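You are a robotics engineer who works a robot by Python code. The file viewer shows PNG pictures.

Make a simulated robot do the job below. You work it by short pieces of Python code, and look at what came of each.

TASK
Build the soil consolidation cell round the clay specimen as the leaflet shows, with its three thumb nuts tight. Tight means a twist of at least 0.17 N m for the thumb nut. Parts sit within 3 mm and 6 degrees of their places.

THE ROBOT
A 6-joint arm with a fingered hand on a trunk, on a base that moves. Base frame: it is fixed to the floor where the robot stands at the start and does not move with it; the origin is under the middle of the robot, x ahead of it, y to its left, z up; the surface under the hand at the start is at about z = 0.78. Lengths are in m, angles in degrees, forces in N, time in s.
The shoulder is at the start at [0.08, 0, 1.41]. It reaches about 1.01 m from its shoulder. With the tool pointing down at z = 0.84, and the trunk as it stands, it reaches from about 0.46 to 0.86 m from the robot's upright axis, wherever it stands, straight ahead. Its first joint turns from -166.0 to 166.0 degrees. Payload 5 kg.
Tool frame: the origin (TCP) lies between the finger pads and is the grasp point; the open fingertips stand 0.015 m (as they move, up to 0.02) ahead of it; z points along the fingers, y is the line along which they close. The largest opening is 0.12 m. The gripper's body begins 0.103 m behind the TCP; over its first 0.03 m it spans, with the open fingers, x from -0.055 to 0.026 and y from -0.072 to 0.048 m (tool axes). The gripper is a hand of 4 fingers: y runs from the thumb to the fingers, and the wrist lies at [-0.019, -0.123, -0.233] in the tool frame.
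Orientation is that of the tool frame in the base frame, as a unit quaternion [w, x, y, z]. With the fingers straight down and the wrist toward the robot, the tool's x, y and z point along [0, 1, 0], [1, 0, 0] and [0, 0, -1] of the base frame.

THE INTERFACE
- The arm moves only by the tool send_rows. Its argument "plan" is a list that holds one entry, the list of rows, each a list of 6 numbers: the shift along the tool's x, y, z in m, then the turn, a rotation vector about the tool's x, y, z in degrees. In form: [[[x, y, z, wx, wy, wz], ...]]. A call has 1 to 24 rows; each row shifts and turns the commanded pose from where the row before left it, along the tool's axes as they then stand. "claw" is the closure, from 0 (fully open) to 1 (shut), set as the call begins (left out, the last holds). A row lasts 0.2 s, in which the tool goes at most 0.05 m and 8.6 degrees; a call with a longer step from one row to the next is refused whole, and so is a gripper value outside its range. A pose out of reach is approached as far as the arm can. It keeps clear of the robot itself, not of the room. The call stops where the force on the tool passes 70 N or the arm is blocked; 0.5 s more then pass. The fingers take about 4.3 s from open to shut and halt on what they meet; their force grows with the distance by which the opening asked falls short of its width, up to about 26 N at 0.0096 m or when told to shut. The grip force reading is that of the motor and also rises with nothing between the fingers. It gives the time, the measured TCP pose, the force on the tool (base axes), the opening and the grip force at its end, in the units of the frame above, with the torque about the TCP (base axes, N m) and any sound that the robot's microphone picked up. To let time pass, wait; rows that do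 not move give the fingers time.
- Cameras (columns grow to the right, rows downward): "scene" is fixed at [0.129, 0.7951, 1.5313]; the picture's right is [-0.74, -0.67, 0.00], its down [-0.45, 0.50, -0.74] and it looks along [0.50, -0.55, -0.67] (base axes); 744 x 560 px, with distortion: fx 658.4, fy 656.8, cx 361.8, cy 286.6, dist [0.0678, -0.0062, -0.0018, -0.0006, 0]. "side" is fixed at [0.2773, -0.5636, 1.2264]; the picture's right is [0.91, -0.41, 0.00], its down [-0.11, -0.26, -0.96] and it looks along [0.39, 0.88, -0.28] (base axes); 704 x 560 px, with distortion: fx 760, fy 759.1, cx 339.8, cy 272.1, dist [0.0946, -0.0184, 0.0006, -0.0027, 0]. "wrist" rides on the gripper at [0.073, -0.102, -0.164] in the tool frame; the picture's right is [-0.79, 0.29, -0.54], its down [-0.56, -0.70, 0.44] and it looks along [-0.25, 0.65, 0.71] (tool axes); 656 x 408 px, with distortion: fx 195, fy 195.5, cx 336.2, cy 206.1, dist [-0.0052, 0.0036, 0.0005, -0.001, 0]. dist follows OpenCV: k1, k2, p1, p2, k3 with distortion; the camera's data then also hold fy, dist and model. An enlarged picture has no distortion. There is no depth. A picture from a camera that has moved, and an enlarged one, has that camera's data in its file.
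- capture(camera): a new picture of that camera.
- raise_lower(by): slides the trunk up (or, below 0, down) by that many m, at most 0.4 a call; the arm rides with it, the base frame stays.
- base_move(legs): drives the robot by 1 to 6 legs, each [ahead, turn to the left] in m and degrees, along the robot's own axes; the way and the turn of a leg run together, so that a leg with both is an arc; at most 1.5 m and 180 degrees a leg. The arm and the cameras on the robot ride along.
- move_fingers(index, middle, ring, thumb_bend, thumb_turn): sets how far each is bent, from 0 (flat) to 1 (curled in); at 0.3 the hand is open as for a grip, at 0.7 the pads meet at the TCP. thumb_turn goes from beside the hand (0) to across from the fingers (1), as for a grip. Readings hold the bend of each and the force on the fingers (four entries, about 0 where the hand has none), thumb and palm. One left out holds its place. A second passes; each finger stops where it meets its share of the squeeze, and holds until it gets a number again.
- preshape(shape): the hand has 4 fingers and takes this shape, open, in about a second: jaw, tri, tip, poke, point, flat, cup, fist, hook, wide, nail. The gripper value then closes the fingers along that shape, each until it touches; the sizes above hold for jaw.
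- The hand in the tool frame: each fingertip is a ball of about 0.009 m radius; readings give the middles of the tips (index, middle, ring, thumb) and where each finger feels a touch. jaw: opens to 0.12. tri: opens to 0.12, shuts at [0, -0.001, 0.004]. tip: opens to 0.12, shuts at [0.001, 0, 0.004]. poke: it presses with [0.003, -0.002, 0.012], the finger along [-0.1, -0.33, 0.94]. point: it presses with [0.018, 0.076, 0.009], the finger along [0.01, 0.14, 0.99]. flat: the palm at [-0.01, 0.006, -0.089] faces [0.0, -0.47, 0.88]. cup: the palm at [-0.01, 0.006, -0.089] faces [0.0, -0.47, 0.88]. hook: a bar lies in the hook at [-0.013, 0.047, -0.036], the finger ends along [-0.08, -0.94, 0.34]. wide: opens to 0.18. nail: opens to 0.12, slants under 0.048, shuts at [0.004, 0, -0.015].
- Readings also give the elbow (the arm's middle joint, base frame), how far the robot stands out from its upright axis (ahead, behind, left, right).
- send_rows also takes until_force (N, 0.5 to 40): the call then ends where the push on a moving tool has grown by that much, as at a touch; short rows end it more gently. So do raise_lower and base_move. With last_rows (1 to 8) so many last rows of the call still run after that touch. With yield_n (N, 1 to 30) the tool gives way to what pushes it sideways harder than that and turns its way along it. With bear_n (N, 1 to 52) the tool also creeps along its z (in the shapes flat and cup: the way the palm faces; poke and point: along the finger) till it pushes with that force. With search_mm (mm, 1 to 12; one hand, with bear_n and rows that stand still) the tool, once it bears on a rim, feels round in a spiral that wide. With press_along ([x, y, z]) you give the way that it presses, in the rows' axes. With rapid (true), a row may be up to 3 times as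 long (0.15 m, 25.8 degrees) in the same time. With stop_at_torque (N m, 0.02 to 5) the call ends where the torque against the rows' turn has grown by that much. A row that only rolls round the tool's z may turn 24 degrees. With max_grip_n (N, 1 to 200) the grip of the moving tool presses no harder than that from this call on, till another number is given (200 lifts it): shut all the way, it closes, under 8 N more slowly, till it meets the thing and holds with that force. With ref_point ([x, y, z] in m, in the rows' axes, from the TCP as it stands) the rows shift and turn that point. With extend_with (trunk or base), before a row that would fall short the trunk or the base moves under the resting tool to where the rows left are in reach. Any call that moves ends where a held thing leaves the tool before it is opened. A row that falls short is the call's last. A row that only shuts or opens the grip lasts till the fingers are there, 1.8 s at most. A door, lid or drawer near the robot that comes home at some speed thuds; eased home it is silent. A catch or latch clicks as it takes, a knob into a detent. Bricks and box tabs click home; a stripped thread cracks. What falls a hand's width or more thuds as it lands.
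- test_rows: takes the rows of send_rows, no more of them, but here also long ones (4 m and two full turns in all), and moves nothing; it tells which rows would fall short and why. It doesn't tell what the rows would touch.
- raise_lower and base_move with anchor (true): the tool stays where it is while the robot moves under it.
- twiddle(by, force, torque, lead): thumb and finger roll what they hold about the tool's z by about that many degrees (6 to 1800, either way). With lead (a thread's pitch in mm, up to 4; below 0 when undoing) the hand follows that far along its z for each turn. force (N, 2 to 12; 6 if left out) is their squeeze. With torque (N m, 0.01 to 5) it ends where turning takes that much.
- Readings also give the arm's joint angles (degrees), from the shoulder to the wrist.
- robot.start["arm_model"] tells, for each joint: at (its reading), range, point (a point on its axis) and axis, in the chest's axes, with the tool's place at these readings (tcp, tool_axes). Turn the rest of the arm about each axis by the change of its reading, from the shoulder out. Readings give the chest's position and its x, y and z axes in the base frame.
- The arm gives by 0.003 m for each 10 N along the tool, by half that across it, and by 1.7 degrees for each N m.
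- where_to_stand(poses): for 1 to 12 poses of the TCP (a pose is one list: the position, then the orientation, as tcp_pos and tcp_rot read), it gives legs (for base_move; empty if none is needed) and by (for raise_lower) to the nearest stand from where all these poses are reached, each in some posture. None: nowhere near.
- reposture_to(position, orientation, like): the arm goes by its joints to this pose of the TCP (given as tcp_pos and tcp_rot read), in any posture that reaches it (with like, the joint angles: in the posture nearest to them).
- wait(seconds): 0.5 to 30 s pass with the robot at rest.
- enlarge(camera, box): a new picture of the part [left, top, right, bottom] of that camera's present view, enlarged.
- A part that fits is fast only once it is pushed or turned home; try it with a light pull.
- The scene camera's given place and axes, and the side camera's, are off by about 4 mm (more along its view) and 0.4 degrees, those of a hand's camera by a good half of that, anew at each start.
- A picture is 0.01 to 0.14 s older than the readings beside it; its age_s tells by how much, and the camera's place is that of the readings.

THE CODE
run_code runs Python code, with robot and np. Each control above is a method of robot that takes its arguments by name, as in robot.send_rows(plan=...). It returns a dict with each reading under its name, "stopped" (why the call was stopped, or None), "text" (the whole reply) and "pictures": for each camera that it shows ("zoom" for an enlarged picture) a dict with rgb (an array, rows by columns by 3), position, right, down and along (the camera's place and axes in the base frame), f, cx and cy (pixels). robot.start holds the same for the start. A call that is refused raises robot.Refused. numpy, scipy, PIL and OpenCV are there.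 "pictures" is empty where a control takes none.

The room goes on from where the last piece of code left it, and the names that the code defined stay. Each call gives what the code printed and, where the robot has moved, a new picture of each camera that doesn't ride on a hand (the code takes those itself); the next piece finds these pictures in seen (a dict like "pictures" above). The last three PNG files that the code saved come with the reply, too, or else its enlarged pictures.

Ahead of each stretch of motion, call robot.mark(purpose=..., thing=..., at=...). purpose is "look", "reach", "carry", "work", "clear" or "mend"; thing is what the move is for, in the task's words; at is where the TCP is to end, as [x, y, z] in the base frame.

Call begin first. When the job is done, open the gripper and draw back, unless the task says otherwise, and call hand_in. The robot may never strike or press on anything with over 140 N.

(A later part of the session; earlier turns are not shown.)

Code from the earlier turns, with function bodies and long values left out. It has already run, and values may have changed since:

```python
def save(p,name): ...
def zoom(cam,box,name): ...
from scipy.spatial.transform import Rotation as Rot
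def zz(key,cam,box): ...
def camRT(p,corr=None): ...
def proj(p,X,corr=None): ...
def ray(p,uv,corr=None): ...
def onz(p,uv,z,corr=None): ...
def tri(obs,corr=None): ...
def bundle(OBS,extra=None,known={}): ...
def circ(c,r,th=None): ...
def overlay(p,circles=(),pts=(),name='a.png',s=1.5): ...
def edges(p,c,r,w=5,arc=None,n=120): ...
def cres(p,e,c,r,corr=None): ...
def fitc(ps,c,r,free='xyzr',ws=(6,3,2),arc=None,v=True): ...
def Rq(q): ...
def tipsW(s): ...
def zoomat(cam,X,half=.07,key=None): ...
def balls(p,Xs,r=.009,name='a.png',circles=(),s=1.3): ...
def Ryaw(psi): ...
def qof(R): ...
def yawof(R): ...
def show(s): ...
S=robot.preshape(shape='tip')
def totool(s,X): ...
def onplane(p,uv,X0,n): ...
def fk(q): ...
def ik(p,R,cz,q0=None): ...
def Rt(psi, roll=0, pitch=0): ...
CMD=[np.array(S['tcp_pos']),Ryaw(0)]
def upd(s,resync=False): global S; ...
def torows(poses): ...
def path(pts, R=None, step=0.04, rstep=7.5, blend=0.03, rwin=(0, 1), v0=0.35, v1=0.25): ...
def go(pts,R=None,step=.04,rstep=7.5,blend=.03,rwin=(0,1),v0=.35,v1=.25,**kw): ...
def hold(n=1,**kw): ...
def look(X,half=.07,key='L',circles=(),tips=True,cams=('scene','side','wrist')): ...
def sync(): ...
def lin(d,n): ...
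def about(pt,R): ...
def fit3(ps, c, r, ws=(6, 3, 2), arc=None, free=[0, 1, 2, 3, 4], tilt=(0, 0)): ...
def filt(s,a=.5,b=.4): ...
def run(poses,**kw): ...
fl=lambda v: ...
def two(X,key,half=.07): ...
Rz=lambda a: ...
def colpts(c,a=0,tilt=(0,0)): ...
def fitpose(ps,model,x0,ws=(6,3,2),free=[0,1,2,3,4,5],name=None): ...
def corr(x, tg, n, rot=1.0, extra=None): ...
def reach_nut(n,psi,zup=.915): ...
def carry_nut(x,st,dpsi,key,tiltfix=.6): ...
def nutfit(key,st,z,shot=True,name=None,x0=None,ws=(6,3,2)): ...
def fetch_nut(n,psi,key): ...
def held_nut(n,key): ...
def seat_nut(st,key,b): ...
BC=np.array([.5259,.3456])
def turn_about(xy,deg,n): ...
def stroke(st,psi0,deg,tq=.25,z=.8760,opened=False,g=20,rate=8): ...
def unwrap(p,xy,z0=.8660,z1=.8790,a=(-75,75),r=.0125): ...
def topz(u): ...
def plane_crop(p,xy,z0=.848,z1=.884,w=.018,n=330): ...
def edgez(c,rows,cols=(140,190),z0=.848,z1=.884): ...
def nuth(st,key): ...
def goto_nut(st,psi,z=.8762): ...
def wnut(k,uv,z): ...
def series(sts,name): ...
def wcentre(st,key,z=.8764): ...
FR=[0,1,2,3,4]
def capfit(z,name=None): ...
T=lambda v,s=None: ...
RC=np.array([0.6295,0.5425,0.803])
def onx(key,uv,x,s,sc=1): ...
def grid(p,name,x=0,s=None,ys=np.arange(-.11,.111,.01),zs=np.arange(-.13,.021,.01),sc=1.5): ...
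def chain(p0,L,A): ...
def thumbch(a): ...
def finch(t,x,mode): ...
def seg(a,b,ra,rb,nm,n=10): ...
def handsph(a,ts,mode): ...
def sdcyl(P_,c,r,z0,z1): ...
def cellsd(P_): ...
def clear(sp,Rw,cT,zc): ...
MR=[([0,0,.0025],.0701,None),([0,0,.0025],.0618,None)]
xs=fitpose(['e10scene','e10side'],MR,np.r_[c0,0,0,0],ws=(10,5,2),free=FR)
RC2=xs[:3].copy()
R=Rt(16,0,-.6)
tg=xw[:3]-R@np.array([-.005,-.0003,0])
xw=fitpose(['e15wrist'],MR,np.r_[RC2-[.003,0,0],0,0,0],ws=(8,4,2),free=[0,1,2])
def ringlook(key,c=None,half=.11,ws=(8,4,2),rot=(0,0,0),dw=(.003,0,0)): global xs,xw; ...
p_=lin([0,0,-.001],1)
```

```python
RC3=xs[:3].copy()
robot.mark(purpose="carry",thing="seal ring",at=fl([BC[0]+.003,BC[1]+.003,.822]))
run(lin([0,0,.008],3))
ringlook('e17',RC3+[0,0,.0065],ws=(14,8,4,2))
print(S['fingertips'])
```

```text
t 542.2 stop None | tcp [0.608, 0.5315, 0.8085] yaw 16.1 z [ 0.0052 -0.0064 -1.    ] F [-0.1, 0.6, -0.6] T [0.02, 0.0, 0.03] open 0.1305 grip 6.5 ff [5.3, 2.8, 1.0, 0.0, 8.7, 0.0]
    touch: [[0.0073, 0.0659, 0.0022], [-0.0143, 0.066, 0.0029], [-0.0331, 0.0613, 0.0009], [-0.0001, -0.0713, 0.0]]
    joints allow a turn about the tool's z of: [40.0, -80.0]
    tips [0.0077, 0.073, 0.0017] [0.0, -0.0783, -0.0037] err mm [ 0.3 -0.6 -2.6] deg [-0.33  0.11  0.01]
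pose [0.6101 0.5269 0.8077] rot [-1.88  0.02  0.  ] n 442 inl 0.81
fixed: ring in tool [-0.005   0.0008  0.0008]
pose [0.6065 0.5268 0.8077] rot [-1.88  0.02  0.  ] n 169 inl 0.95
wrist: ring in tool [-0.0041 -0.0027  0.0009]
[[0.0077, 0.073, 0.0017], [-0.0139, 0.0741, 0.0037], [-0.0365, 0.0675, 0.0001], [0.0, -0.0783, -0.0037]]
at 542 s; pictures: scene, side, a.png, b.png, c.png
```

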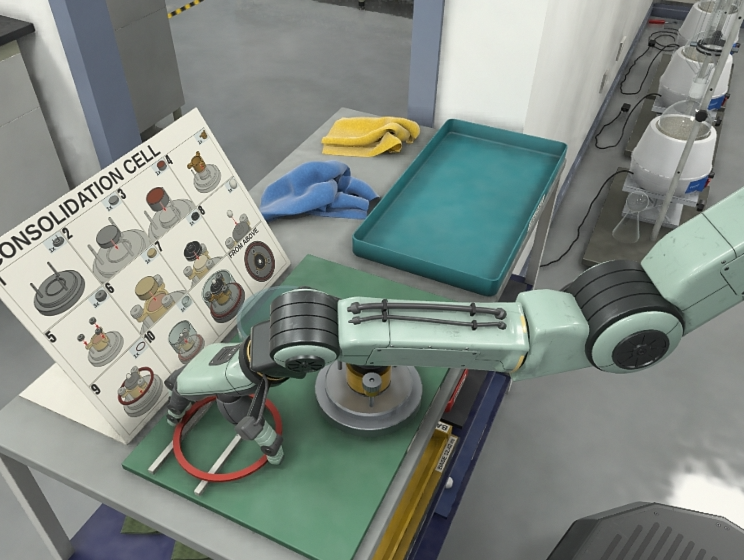

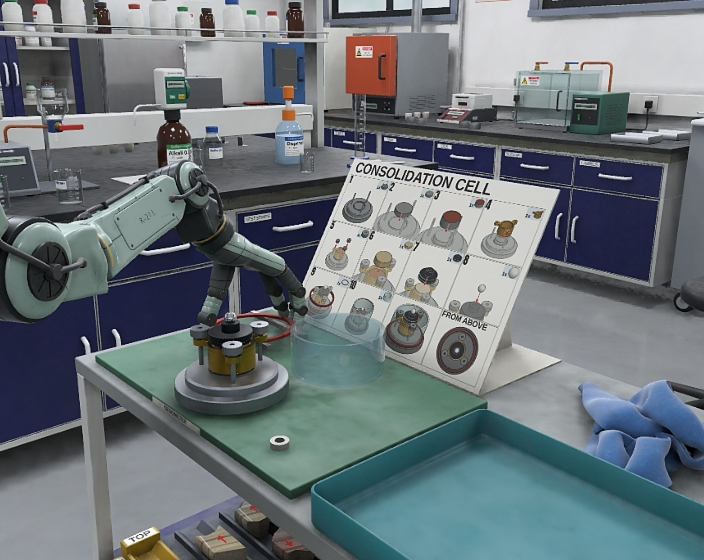

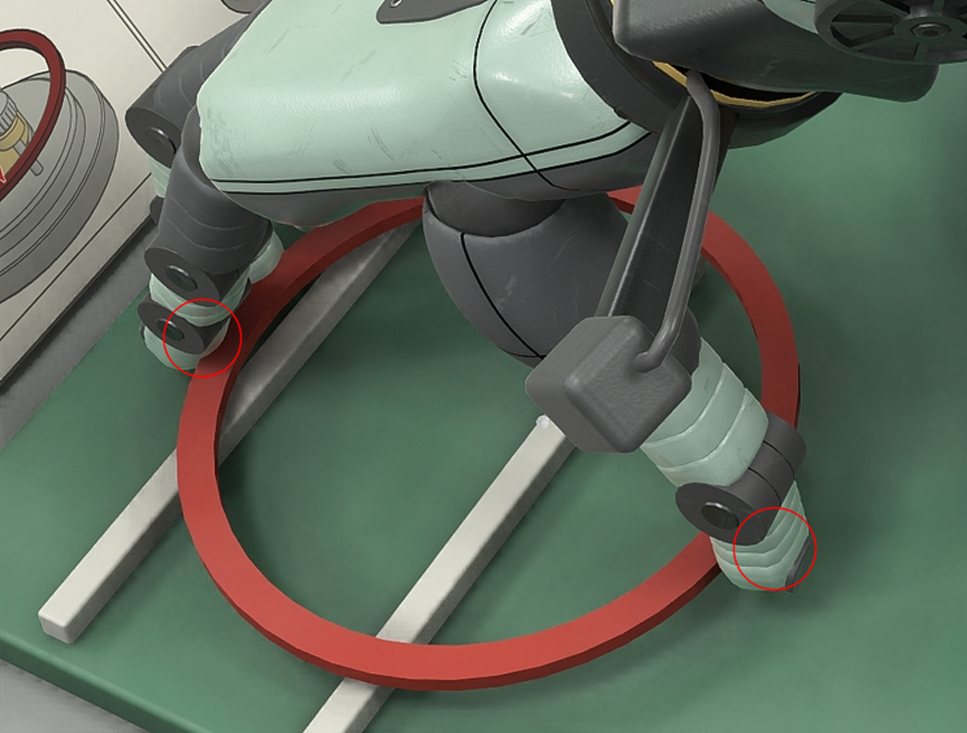

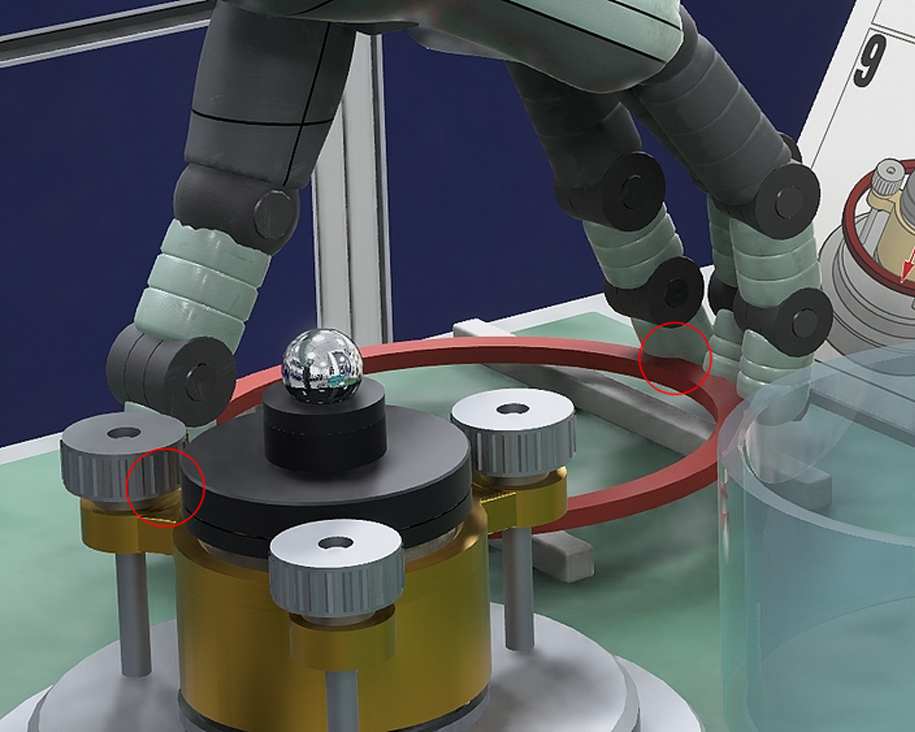

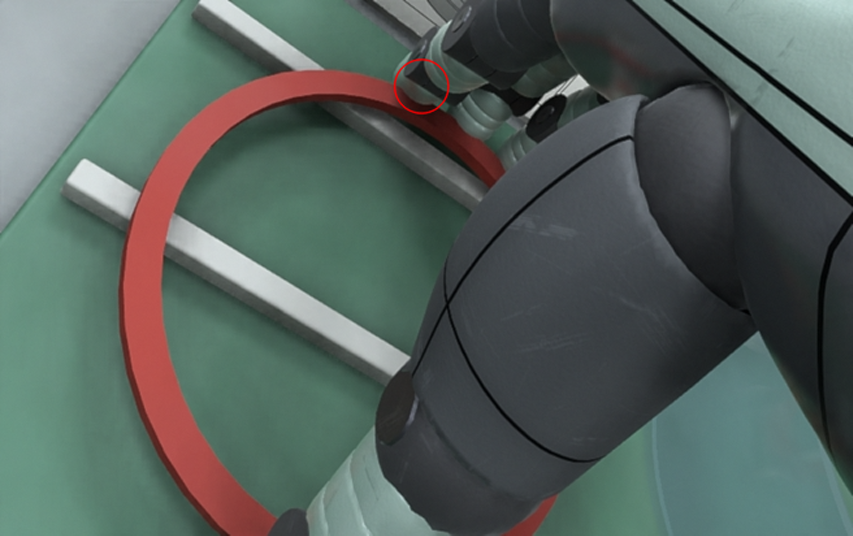

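```python
x17=xs.copy();p17=np.array(S['tcp_pos'])
def rel(x,s): return totool(s,x[:3])*1000,np.degrees(Rq(s['tcp_rot']).T@Rot.from_rotvec(x[3:]).apply([0,0,1]))[:2]
print(rel(xs,S))
go([CMD[0]+[0,0,.028]],step=.008)
ringlook('e18',x17[:3]+np.array(S['tcp_pos'])-p17,ws=(12,8,4,2),rot=x17[3:])
print(rel(xs,S),S['fingertips'])
p=zoomat('side',T([-.01,0,-.05]),.11,'h18side');overlay(p,name='b.png',s=1.5)
p=zoomat('scene',T([-.01,0,-.05]),.11,'h18scene');overlay(p,name='a.png',s=1.5)
```

```text
(array([-4.9907,  0.7837,  0.8299]), array([1.3634, 0.7281]))
t 543.9 stop None | tcp [0.6085, 0.5336, 0.8369] yaw 16.1 z [ 0.0052 -0.0064 -1.    ] F [-0.1, 0.4, 0.0] T [-0.03, 0.0, -0.03] open 0.1308 grip 6.3 ff [5.2, 2.9, 0.9, 0.2, 8.6, 0.1]
    touch: [[0.0077, 0.0667, 0.0016], [-0.0131, 0.0659, 0.0032], [-0.0336, 0.0607, 0.0001], [-0.0006, -0.071, 0.0005]]
    joints allow a turn about the tool's z of: [40.0, -80.0]
    tips [0.0098, 0.0722, 0.0024] [0.0001, -0.0795, -0.0023] err mm [ 0.6  1.8 -0.9] deg [-0.2   0.07  0.  ]
pose [0.6104 0.5271 0.836 ] rot [-2.06 -0.07  0.  ] n 487 inl 0.79
fixed: ring in tool [-0.0068  0.      0.0009]
pose [0.6081 0.5275 0.8353] rot [-2.06 -0.07  0.  ] n 170 inl 0.93
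wrist: ring in tool [-0.0057 -0.0021  0.0016]
(array([-6.7872,  0.0282,  0.9049]), array([1.5679, 0.6852])) [[0.0098, 0.0722, 0.0024], [-0.0139, 0.0741, 0.0037], [-0.0355, 0.0686, 0.0002], [0.0001, -0.0795, -0.0023]]
at 544 s; pictures: scene, side, c.png, b.png, a.png
```

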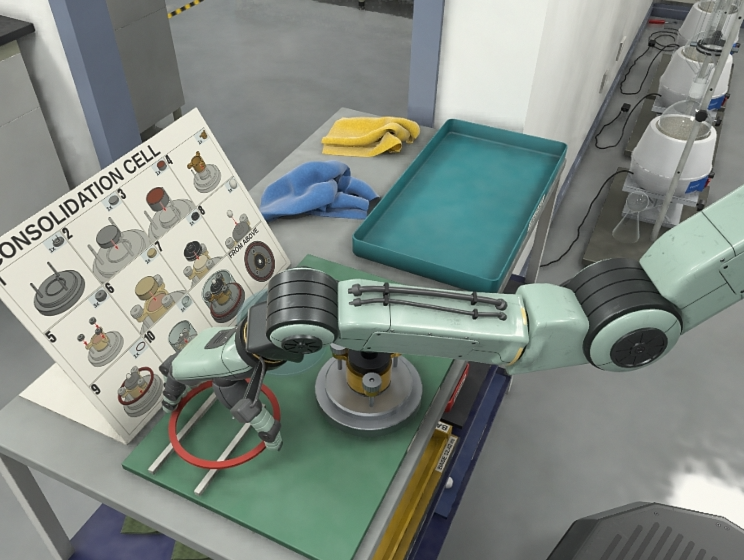

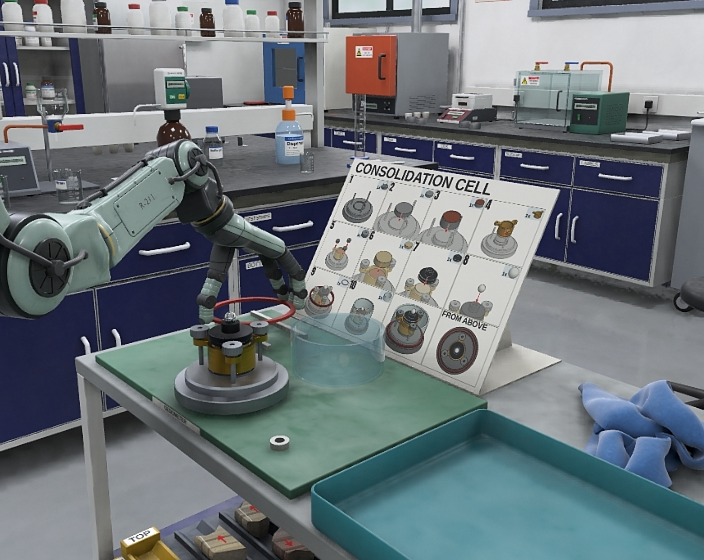

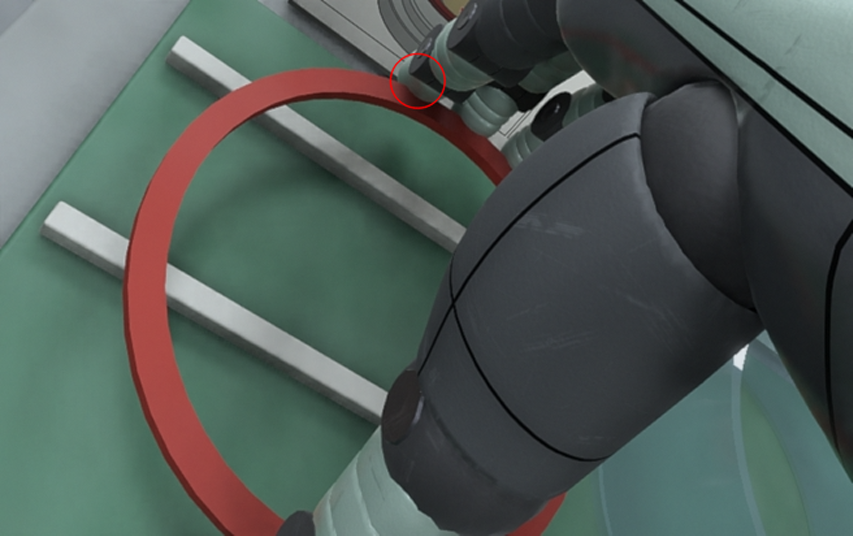

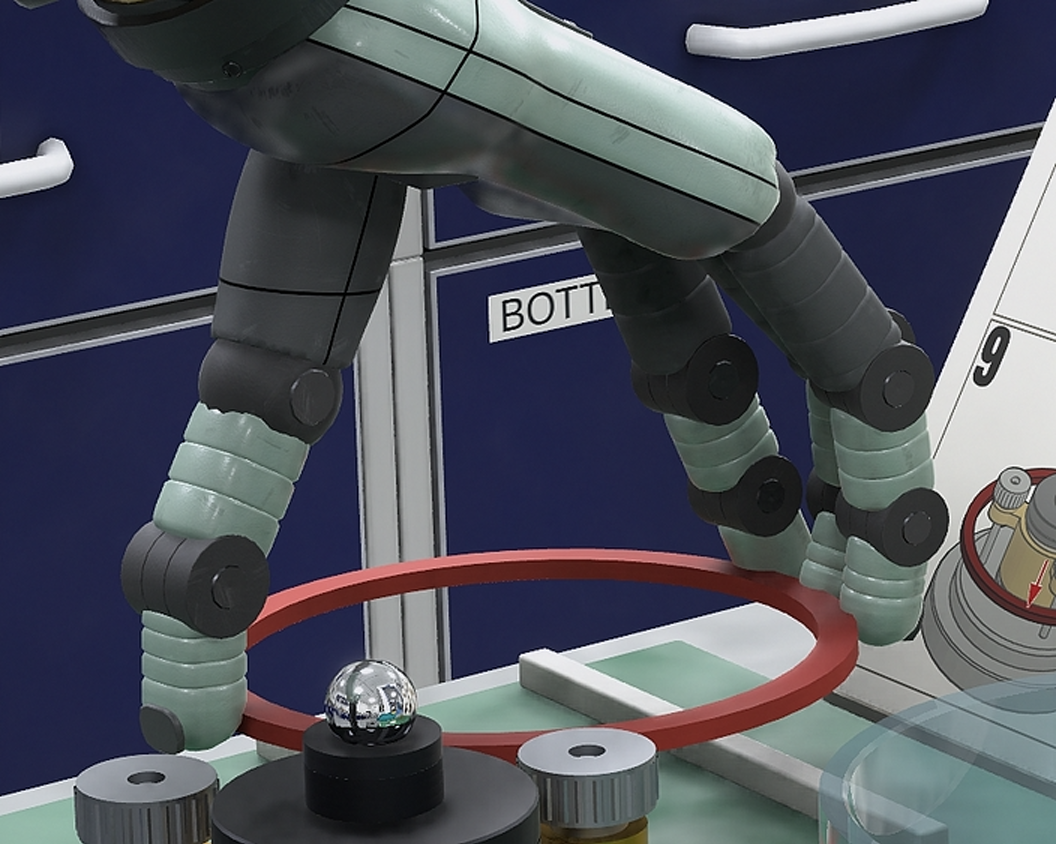

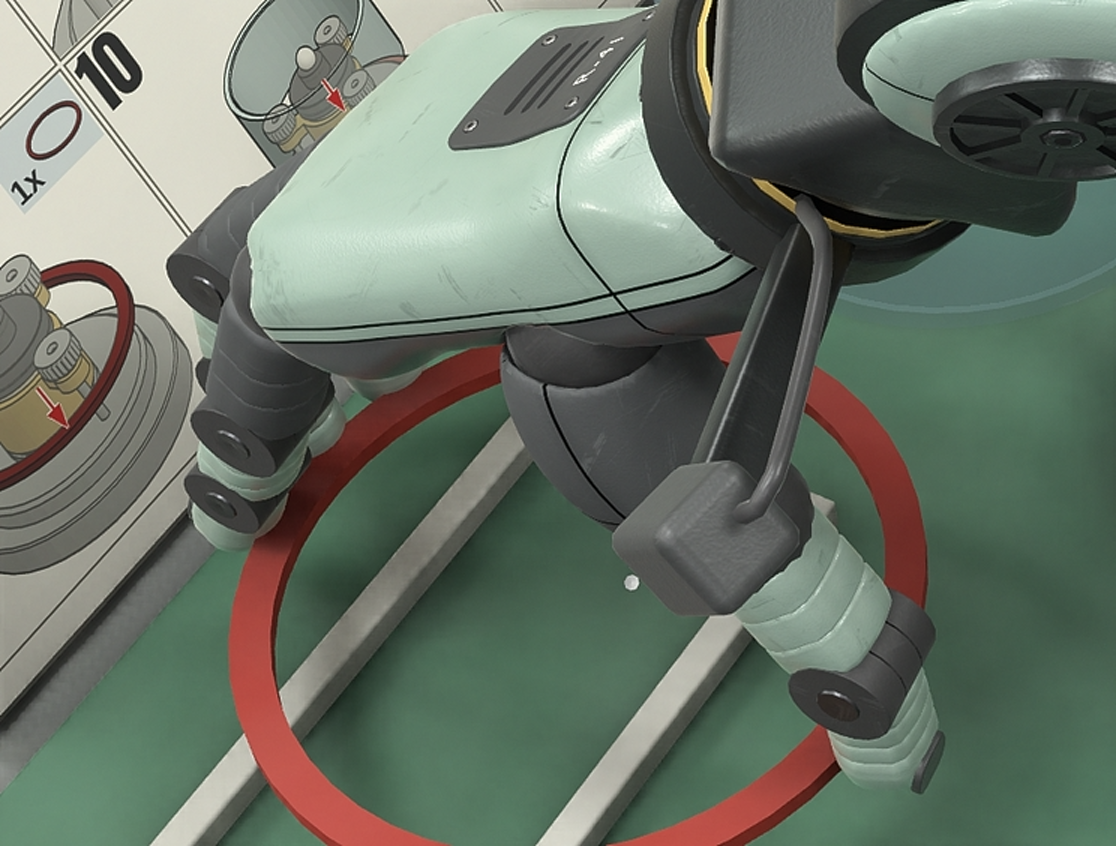

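```python
cT=np.array([-.0045,-.0025,.001]);R=Rq(S['tcp_rot'])
S2=dict(S);S2['tcp_pos']=xs[:3]-R@cT
J={}
for nm,uv,x,xc in [('iP',(722,381),-.003,8),('iD',(770,495),-.003,8),('rP',(900,386),-.047,-36),('rD',(917,526),-.047,-36),('rT',(882,605),-.036,-36),('rM',(757,205),-.036,-36),('tM',(313,396),-.0155,0),('tI',(231,588),-.013,0),('tT',(193,700),0,0),('tB',(318,215),0,0),('iM',(640,255),.008,8)]:
    J[nm]=onx('h18side',uv,x,S2,1.5);print(nm,J[nm].round(1));J[nm][0]=xc
for nm,uv,x in [('iP',(231,444),.019),('iD',(218,504),.019),('mP',(203,291),-.003),('tI',(838,705),.013)]: print('scene',nm,onx('h18scene',uv,x,S2,1.5).round(1))
J['mP']=onx('h18scene',(203,291),-.003,S2,1.5);J['mP'][0]=-14
sp=seg(J['tB'],J['tM'],18,16,'meta')+seg(J['tM'],J['tI'],15,13,'thp')+seg(J['tI'],J['tT'],13,11.5,'thd')+seg(J['iM'],J['iP'],12,11.5,'idx')+seg(J['iP'],J['iD'],11.5,11,'idx2')+seg(J['rM'],J['rP'],12,11.5,'rng')+seg(J['rP'],J['rD'],11.5,11,'rng2')+seg(np.array([-14,40,-95.]),J['mP'],12,11.5,'mid')
sp+=seg(np.array([12,20,-104.]),np.array([-40,26,-102.]),17,15,'bulge',14)+seg(np.array([10,0,-118.]),np.array([-40,0,-118.]),16,16,'palm')
Rlev=Rot.from_rotvec(-xs[3:]).as_matrix()@R
for h in (0,4,8,12):
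    res=[(clear(sp,Rz(d)@Rlev,cT*1000,815+h)[:4],16+d) for d in range(-45,46,2)]
    print(h,max(res,key=lambda q:q[0][0][0]))
for d in range(20,42,3): print(16+d,clear(sp,Rz(d)@Rlev,cT*1000,815+5)[:4])
print(Rz(30))
```

```text
iP [ -3.   50.8 -47.9]
iD [ -3.   62.6 -19.9]
rP [-47.   65.4 -53.6]
rD [-47.   69.1 -21.9]
rT [-36.   67.6  -1.9]
rM [-36.   37.7 -95.5]
tM [-15.5 -58.  -68.4]
tI [-13.  -77.6 -31.6]
tT [  0.  -80.3  -5.1]
tB [   0.   -45.3 -100.7]
iM [  8.   38.3 -76. ]
scene iP [ 19.   57.8 -40.1]
scene iD [ 19.   67.  -15.6]
scene mP [ -3.   79.5 -52. ]
scene tI [ 13.  -78.9 -31.4]
0 ([(1.4, 'nutA', 'idx'), (5.7, 'cap', 'idx'), (8.6, 'ball', 'bulge'), (10.2, 'collar', 'idx')], 35)
4 ([(2.8, 'nutA', 'rng'), (7.4, 'cap', 'idx'), (11.5, 'nutC', 'meta'), (11.6, 'ball', 'bulge')], 37)
8 ([(4.4, 'nutA', 'rng'), (9.2, 'cap', 'idx'), (12.1, 'nutC', 'meta'), (13.7, 'collar', 'idx')], 39)
12 ([(6.3, 'nutA', 'rng'), (6.9, 'nutC', 'thp'), (10.9, 'cap', 'idx'), (15.3, 'collar', 'idx2')], 49)
36 [(2.8, 'nutA', 'idx'), (7.9, 'cap', 'idx'), (12.4, 'ball', 'bulge'), (12.4, 'collar', 'idx')]
39 [(2.8, 'nutA', 'rng'), (7.9, 'cap', 'idx'), (10.6, 'nutC', 'meta'), (12.4, 'ball', 'bulge')]
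42 [(2.4, 'nutA', 'rng'), (7.9, 'cap', 'idx'), (8.5, 'nutC', 'meta'), (12.4, 'ball', 'bulge')]
45 [(2.2, 'nutA', 'rng'), (6.5, 'nutC', 'meta'), (7.9, 'cap', 'idx'), (12.4, 'ball', 'bulge')]
48 [(2.4, 'nutA', 'rng'), (4.5, 'nutC', 'meta'), (7.9, 'cap', 'idx'), (12.4, 'ball', 'bulge')]
51 [(2.7, 'nutC', 'meta'), (2.9, 'nutA', 'rng'), (7.9, 'cap', 'idx'), (12.4, 'ball', 'bulge')]
54 [(0.8, 'nutC', 'thp'), (3.6, 'nutA', 'rng'), (7.9, 'cap', 'idx'), (12.4, 'ball', 'bulge')]
57 [(-1.3, 'nutC', 'thp'), (4.6, 'nutA', 'rng'), (7.9, 'cap', 'idx'), (12.4, 'ball', 'bulge')]
[[ 0.866 -0.5    0.   ]
 [ 0.5    0.866  0.   ]
 [ 0.     0.     1.   ]]
at 544 s; pictures: none, as the robot has not moved
```

```python
def place_pose(x,c,dpsi):
    Q=Rz(dpsi)@Rot.from_rotvec(-x[3:]).as_matrix()
    return np.array(c)+Q@(CMD[0]-x[:3]),Q@CMD[1]
CB=np.array([BC[0],BC[1]])
x_=xs.copy();x_[:3]=np.array(CMD[0])+CMD[1]@np.array([-.005,-.0015,.001])
pe,Re=place_pose(x_,np.r_[CB,.893],31)
ps_=path([[CMD[0][0]-.005,CMD[0][1]-.012,.94],[pe[0],pe[1],.94],pe],Re,step=.028,blend=.03,rwin=(.1,.8),v0=.25,v1=.15)
print(len(ps_),robot.test_rows(plan=[torows(ps_)])['text'])
x18=xs.copy()
run(ps_)
ringlook('e19',np.r_[CB,.893],ws=(20,12,6,3,2),dw=(.001,.001,0))
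print(rel(xs,S))
```

```text
15 every row is in reach
fingertips at the last pose, as now bent (base frame): [[0.566, 0.409, 0.894], [0.583, 0.394, 0.892], [0.595, 0.375, 0.895], [0.469, 0.292, 0.897]]
t 547.4 stop None | tcp [0.5212, 0.3509, 0.8968] yaw 46.8 z [-0.0153  0.0319 -0.9994] F [0.3, 0.5, -0.1] T [-0.01, -0.01, -0.03] open 0.13 grip 6.1 ff [5.0, 2.7, 0.8, 0.0, 7.7, 0.0]
    touch: [[0.0067, 0.0662, 0.002], [-0.0137, 0.0666, 0.0026], [-0.0333, 0.0612, 0.0], [-0.0012, -0.0722, 0.0005]]
    joints allow a turn about the tool's z of: [80.0, -70.0]
    tips [0.0086, 0.0727, 0.0019] [0.0001, -0.0795, -0.0023] err mm [-2.1  0.8  2.6] deg [ 0.13  0.18 -0.31]
pose [0.5263 0.345  0.8934] rot [0.53 0.21 0.  ] n 530 inl 0.89
fixed: ring in tool [-0.0079 -0.0009  0.0031]
pose [0.5233 0.3462 0.8923] rot [0.53 0.21 0.  ] n 169 inl 0.88
wrist: ring in tool [-0.0049 -0.0021  0.0043]
(array([-7.8881, -0.8604,  3.139 ]), array([1.3728, 0.4894]))
at 547 s; pictures: scene, side, a.png, b.png, c.png
```

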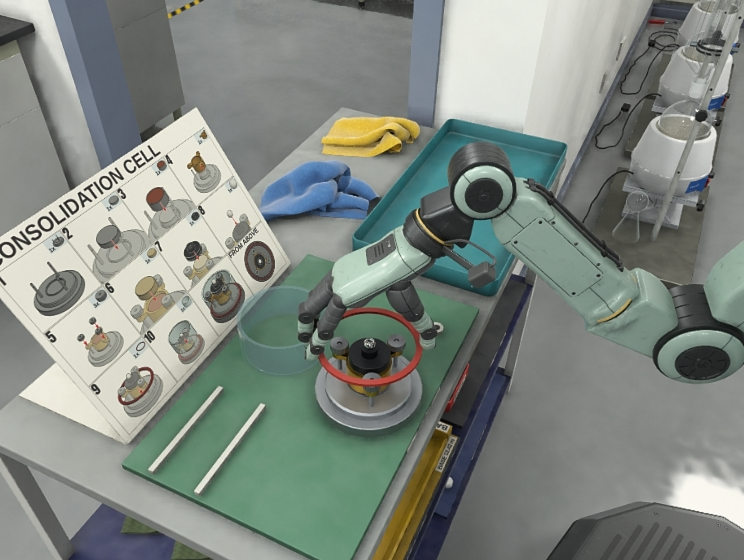

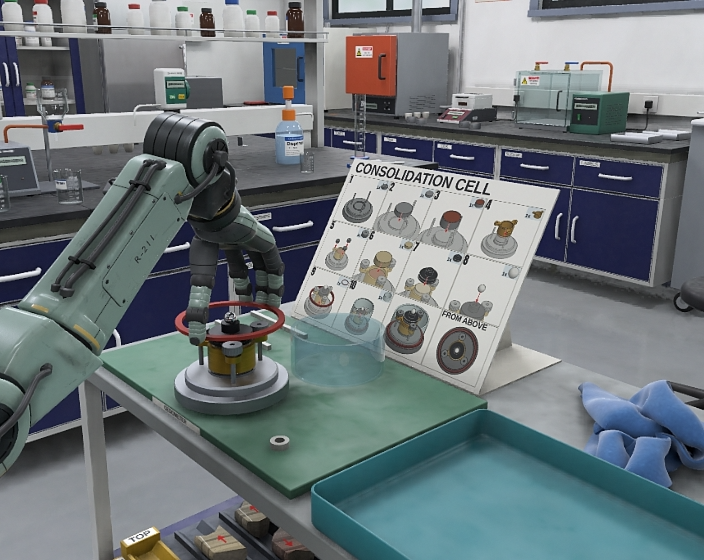

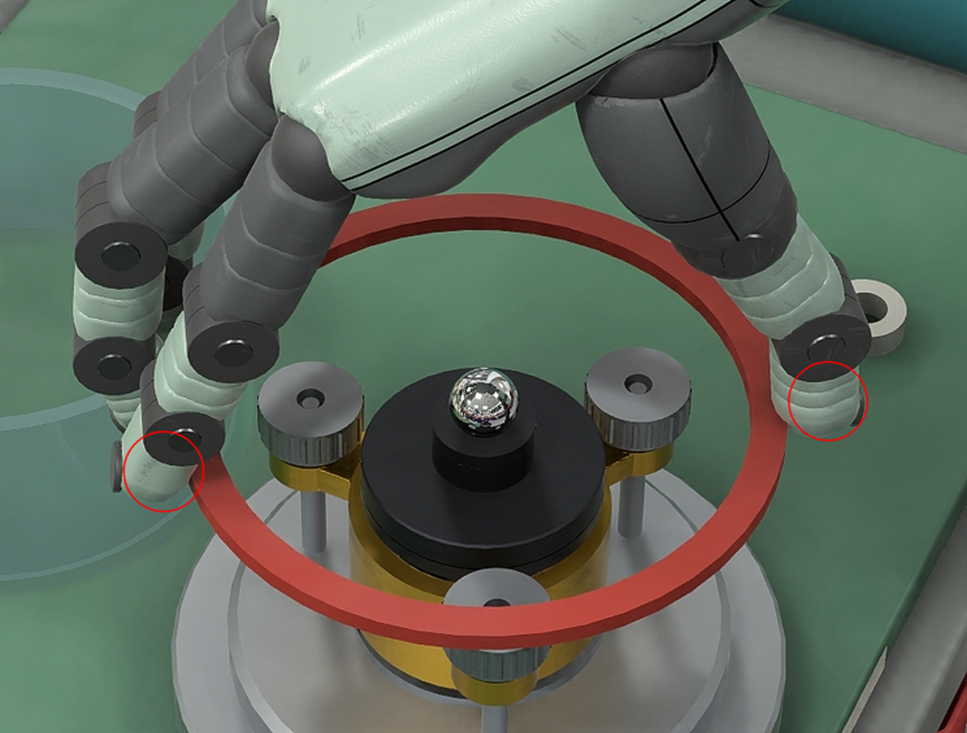

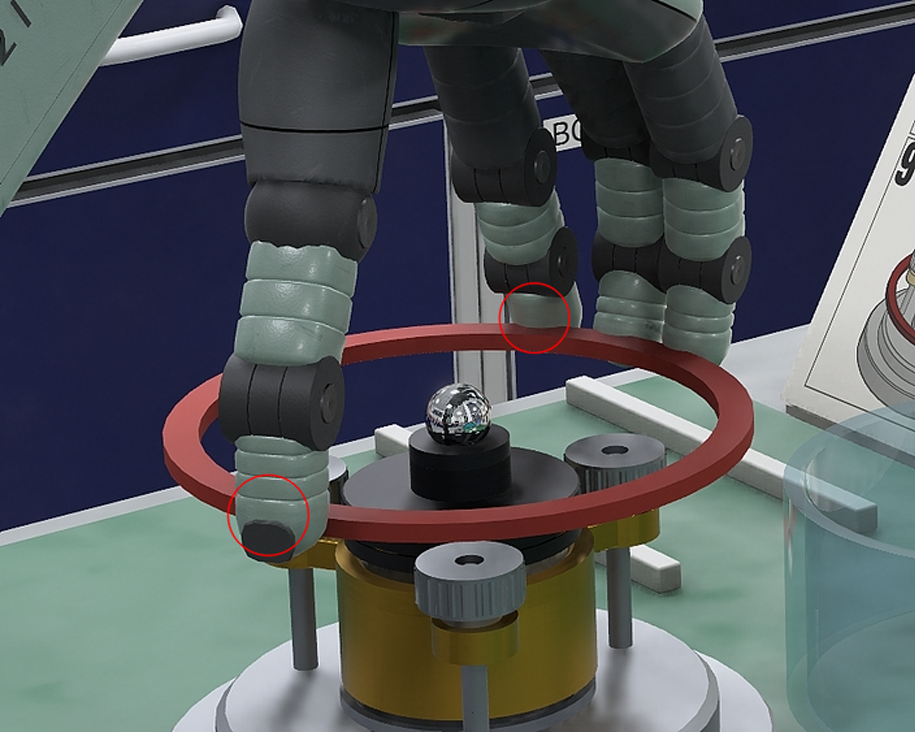

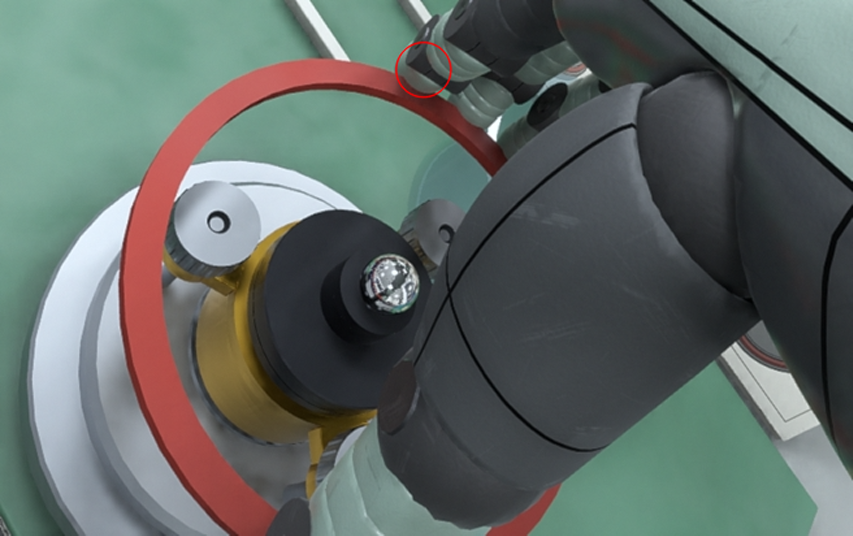

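```python
MB=[([0,0,0],.075,None),([0,0,.012],.0586,None),([0,0,.010],.0606,None)]
xb=fitpose(['e19scene','e19side'],MB,np.r_[CB,.8125,0,0,0],ws=(4,2,1.5),free=[0,1,2])
CB=xb[:2].copy()
run(corr(xs,np.r_[CB,.884],2,extra=(-.049,10)),until_force=2.5)
ringlook('e20',np.r_[CB,.835],ws=(12,6,3,2),dw=(.002,0,0))
```

```text
pose [0.5257 0.3459 0.8126] rot [0. 0. 0.] n 218 inl 0.85
t 550.2 stop None | tcp [0.5224, 0.3506, 0.8367] yaw 46.7 z [-0.0101  0.0234 -0.9997] F [-0.1, 0.2, -0.8] T [-0.02, 0.0, -0.02] open 0.131 grip 5.9 ff [4.8, 2.7, 0.9, 0.0, 8.1, 0.0]
    touch: [[0.0067, 0.066, 0.0023], [-0.0139, 0.0656, 0.0027], [-0.0331, 0.0609, 0.0009], [-0.001, -0.0716, -0.0013]]
    joints allow a turn about the tool's z of: [90.0, -90.0]
    tips [0.0086, 0.0727, 0.0019] [0.0001, -0.0795, -0.0023] err mm [ 0.8 -0.9 -0.3] deg [ 0.12  0.02 -0.29]
pose [0.5259 0.3453 0.8344] rot [-0.04  0.26  0.  ] n 457 inl 0.84
fixed: ring in tool [-0.0062 -0.0015  0.0022]
pose [0.5239 0.3456 0.835 ] rot [-0.04  0.26  0.  ] n 142 inl 0.89
wrist: ring in tool [-0.0045 -0.0026  0.0015]
at 550 s; pictures: scene, side, a.png, b.png, c.png
```

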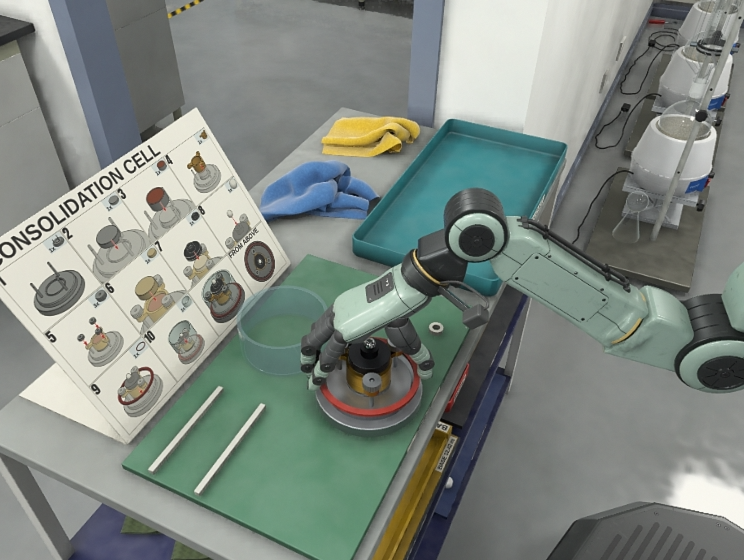

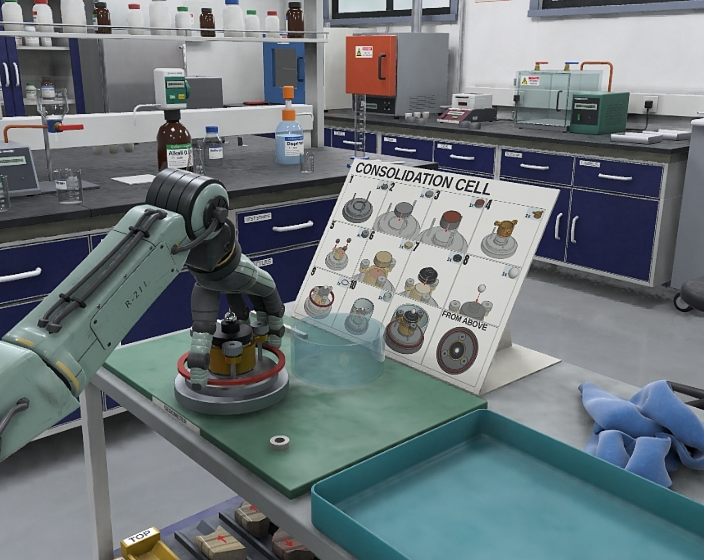

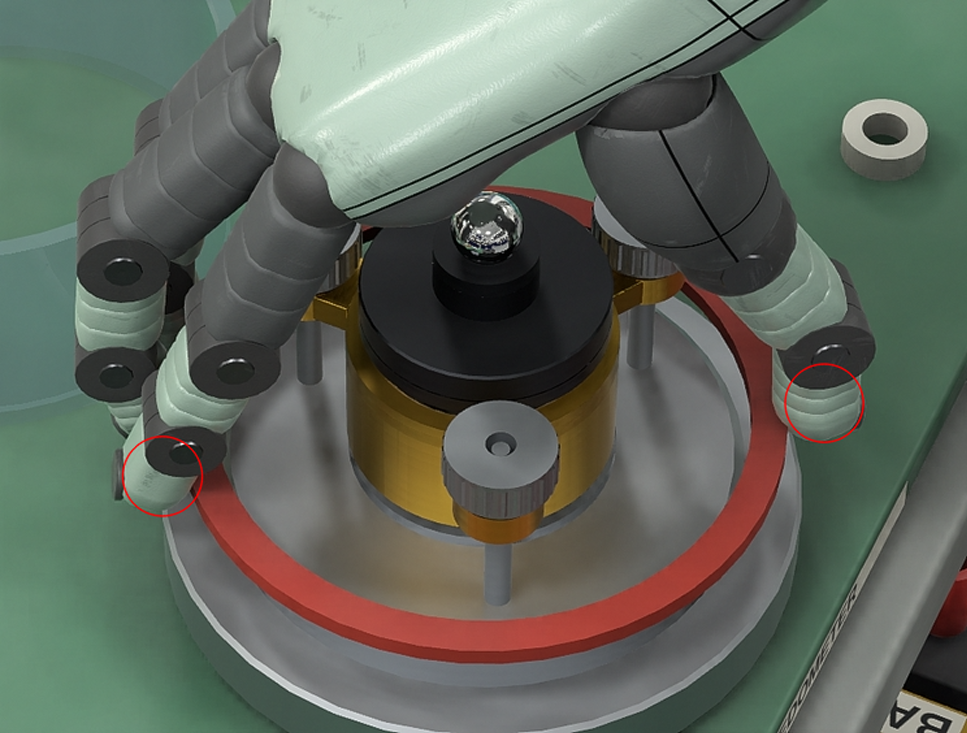

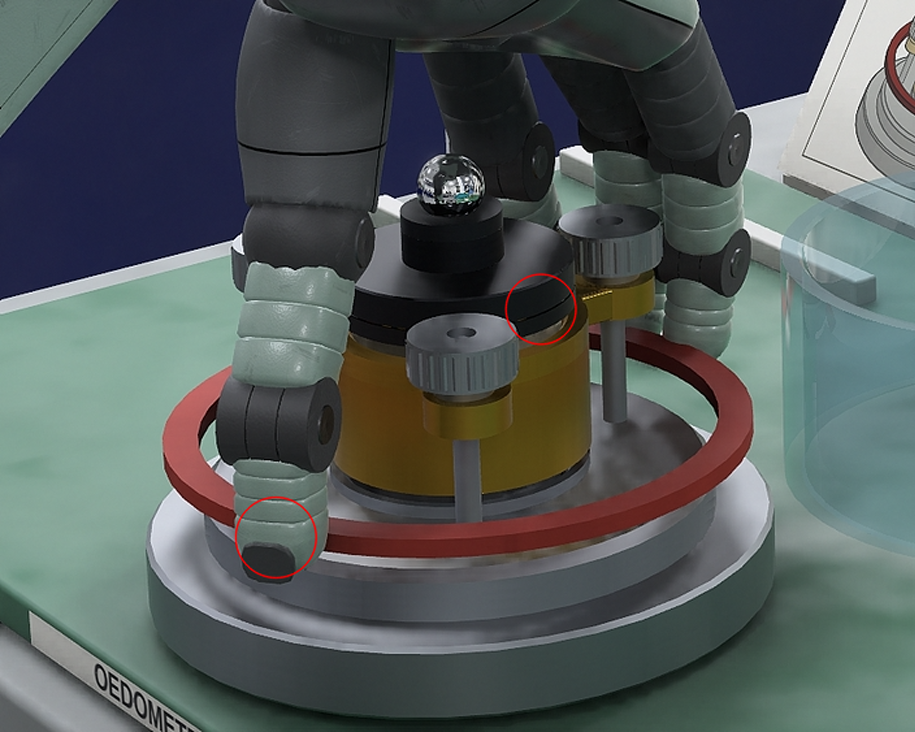

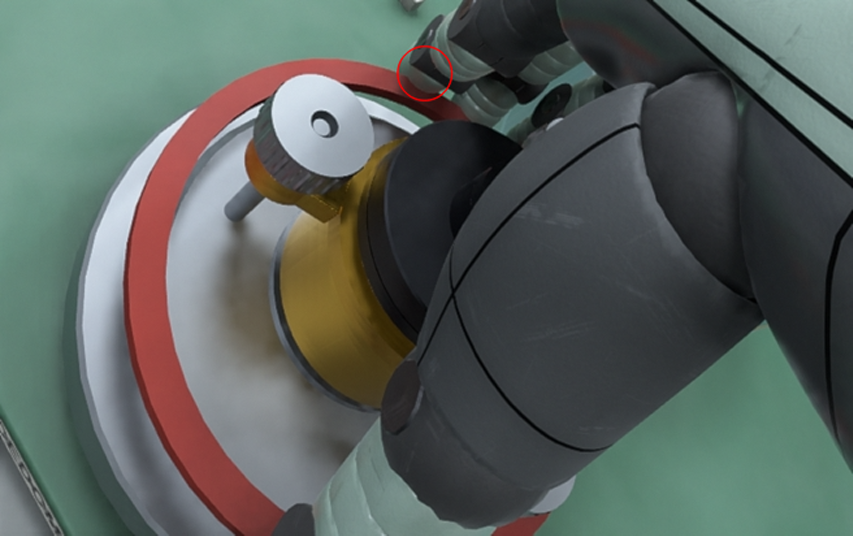

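```python
run(corr(xs,np.r_[CB,.830],2,rot=.5,extra=(-.0088,4)),until_force=2)
ringlook('e21',np.r_[CB,.8215],ws=(12,6,3,2),dw=(.002,0,0))
```

```text
t 551.8 stop None | tcp [0.522, 0.3521, 0.8243] yaw 46.7 z [-0.0101  0.0234 -0.9997] F [0.3, 0.1, -0.4] T [-0.03, -0.01, -0.01] open 0.131 grip 5.8 ff [4.6, 2.5, 0.8, 0.1, 8.5, 0.0]
    touch: [[0.0064, 0.0661, 0.0022], [-0.0136, 0.0652, 0.0025], [-0.0326, 0.0609, 0.0005], [-0.001, -0.0718, -0.0013]]
    joints allow a turn about the tool's z of: [100.0, -90.0]
    tips [0.0086, 0.0727, 0.0019] [0.0001, -0.0795, -0.0023] err mm [0.2 0.4 0.6] deg [ 0.05  0.14 -0.18]
pose [0.5259 0.3466 0.8214] rot [-0.56 -0.22  0.  ] n 428 inl 0.85
fixed: ring in tool [-0.0066 -0.0014  0.0027]
pose [0.5246 0.3456 0.8226] rot [-0.56 -0.22  0.  ] n 128 inl 0.86
wrist: ring in tool [-0.0064 -0.0029  0.0015]
at 552 s; pictures: scene, side, a.png, b.png, c.png
```

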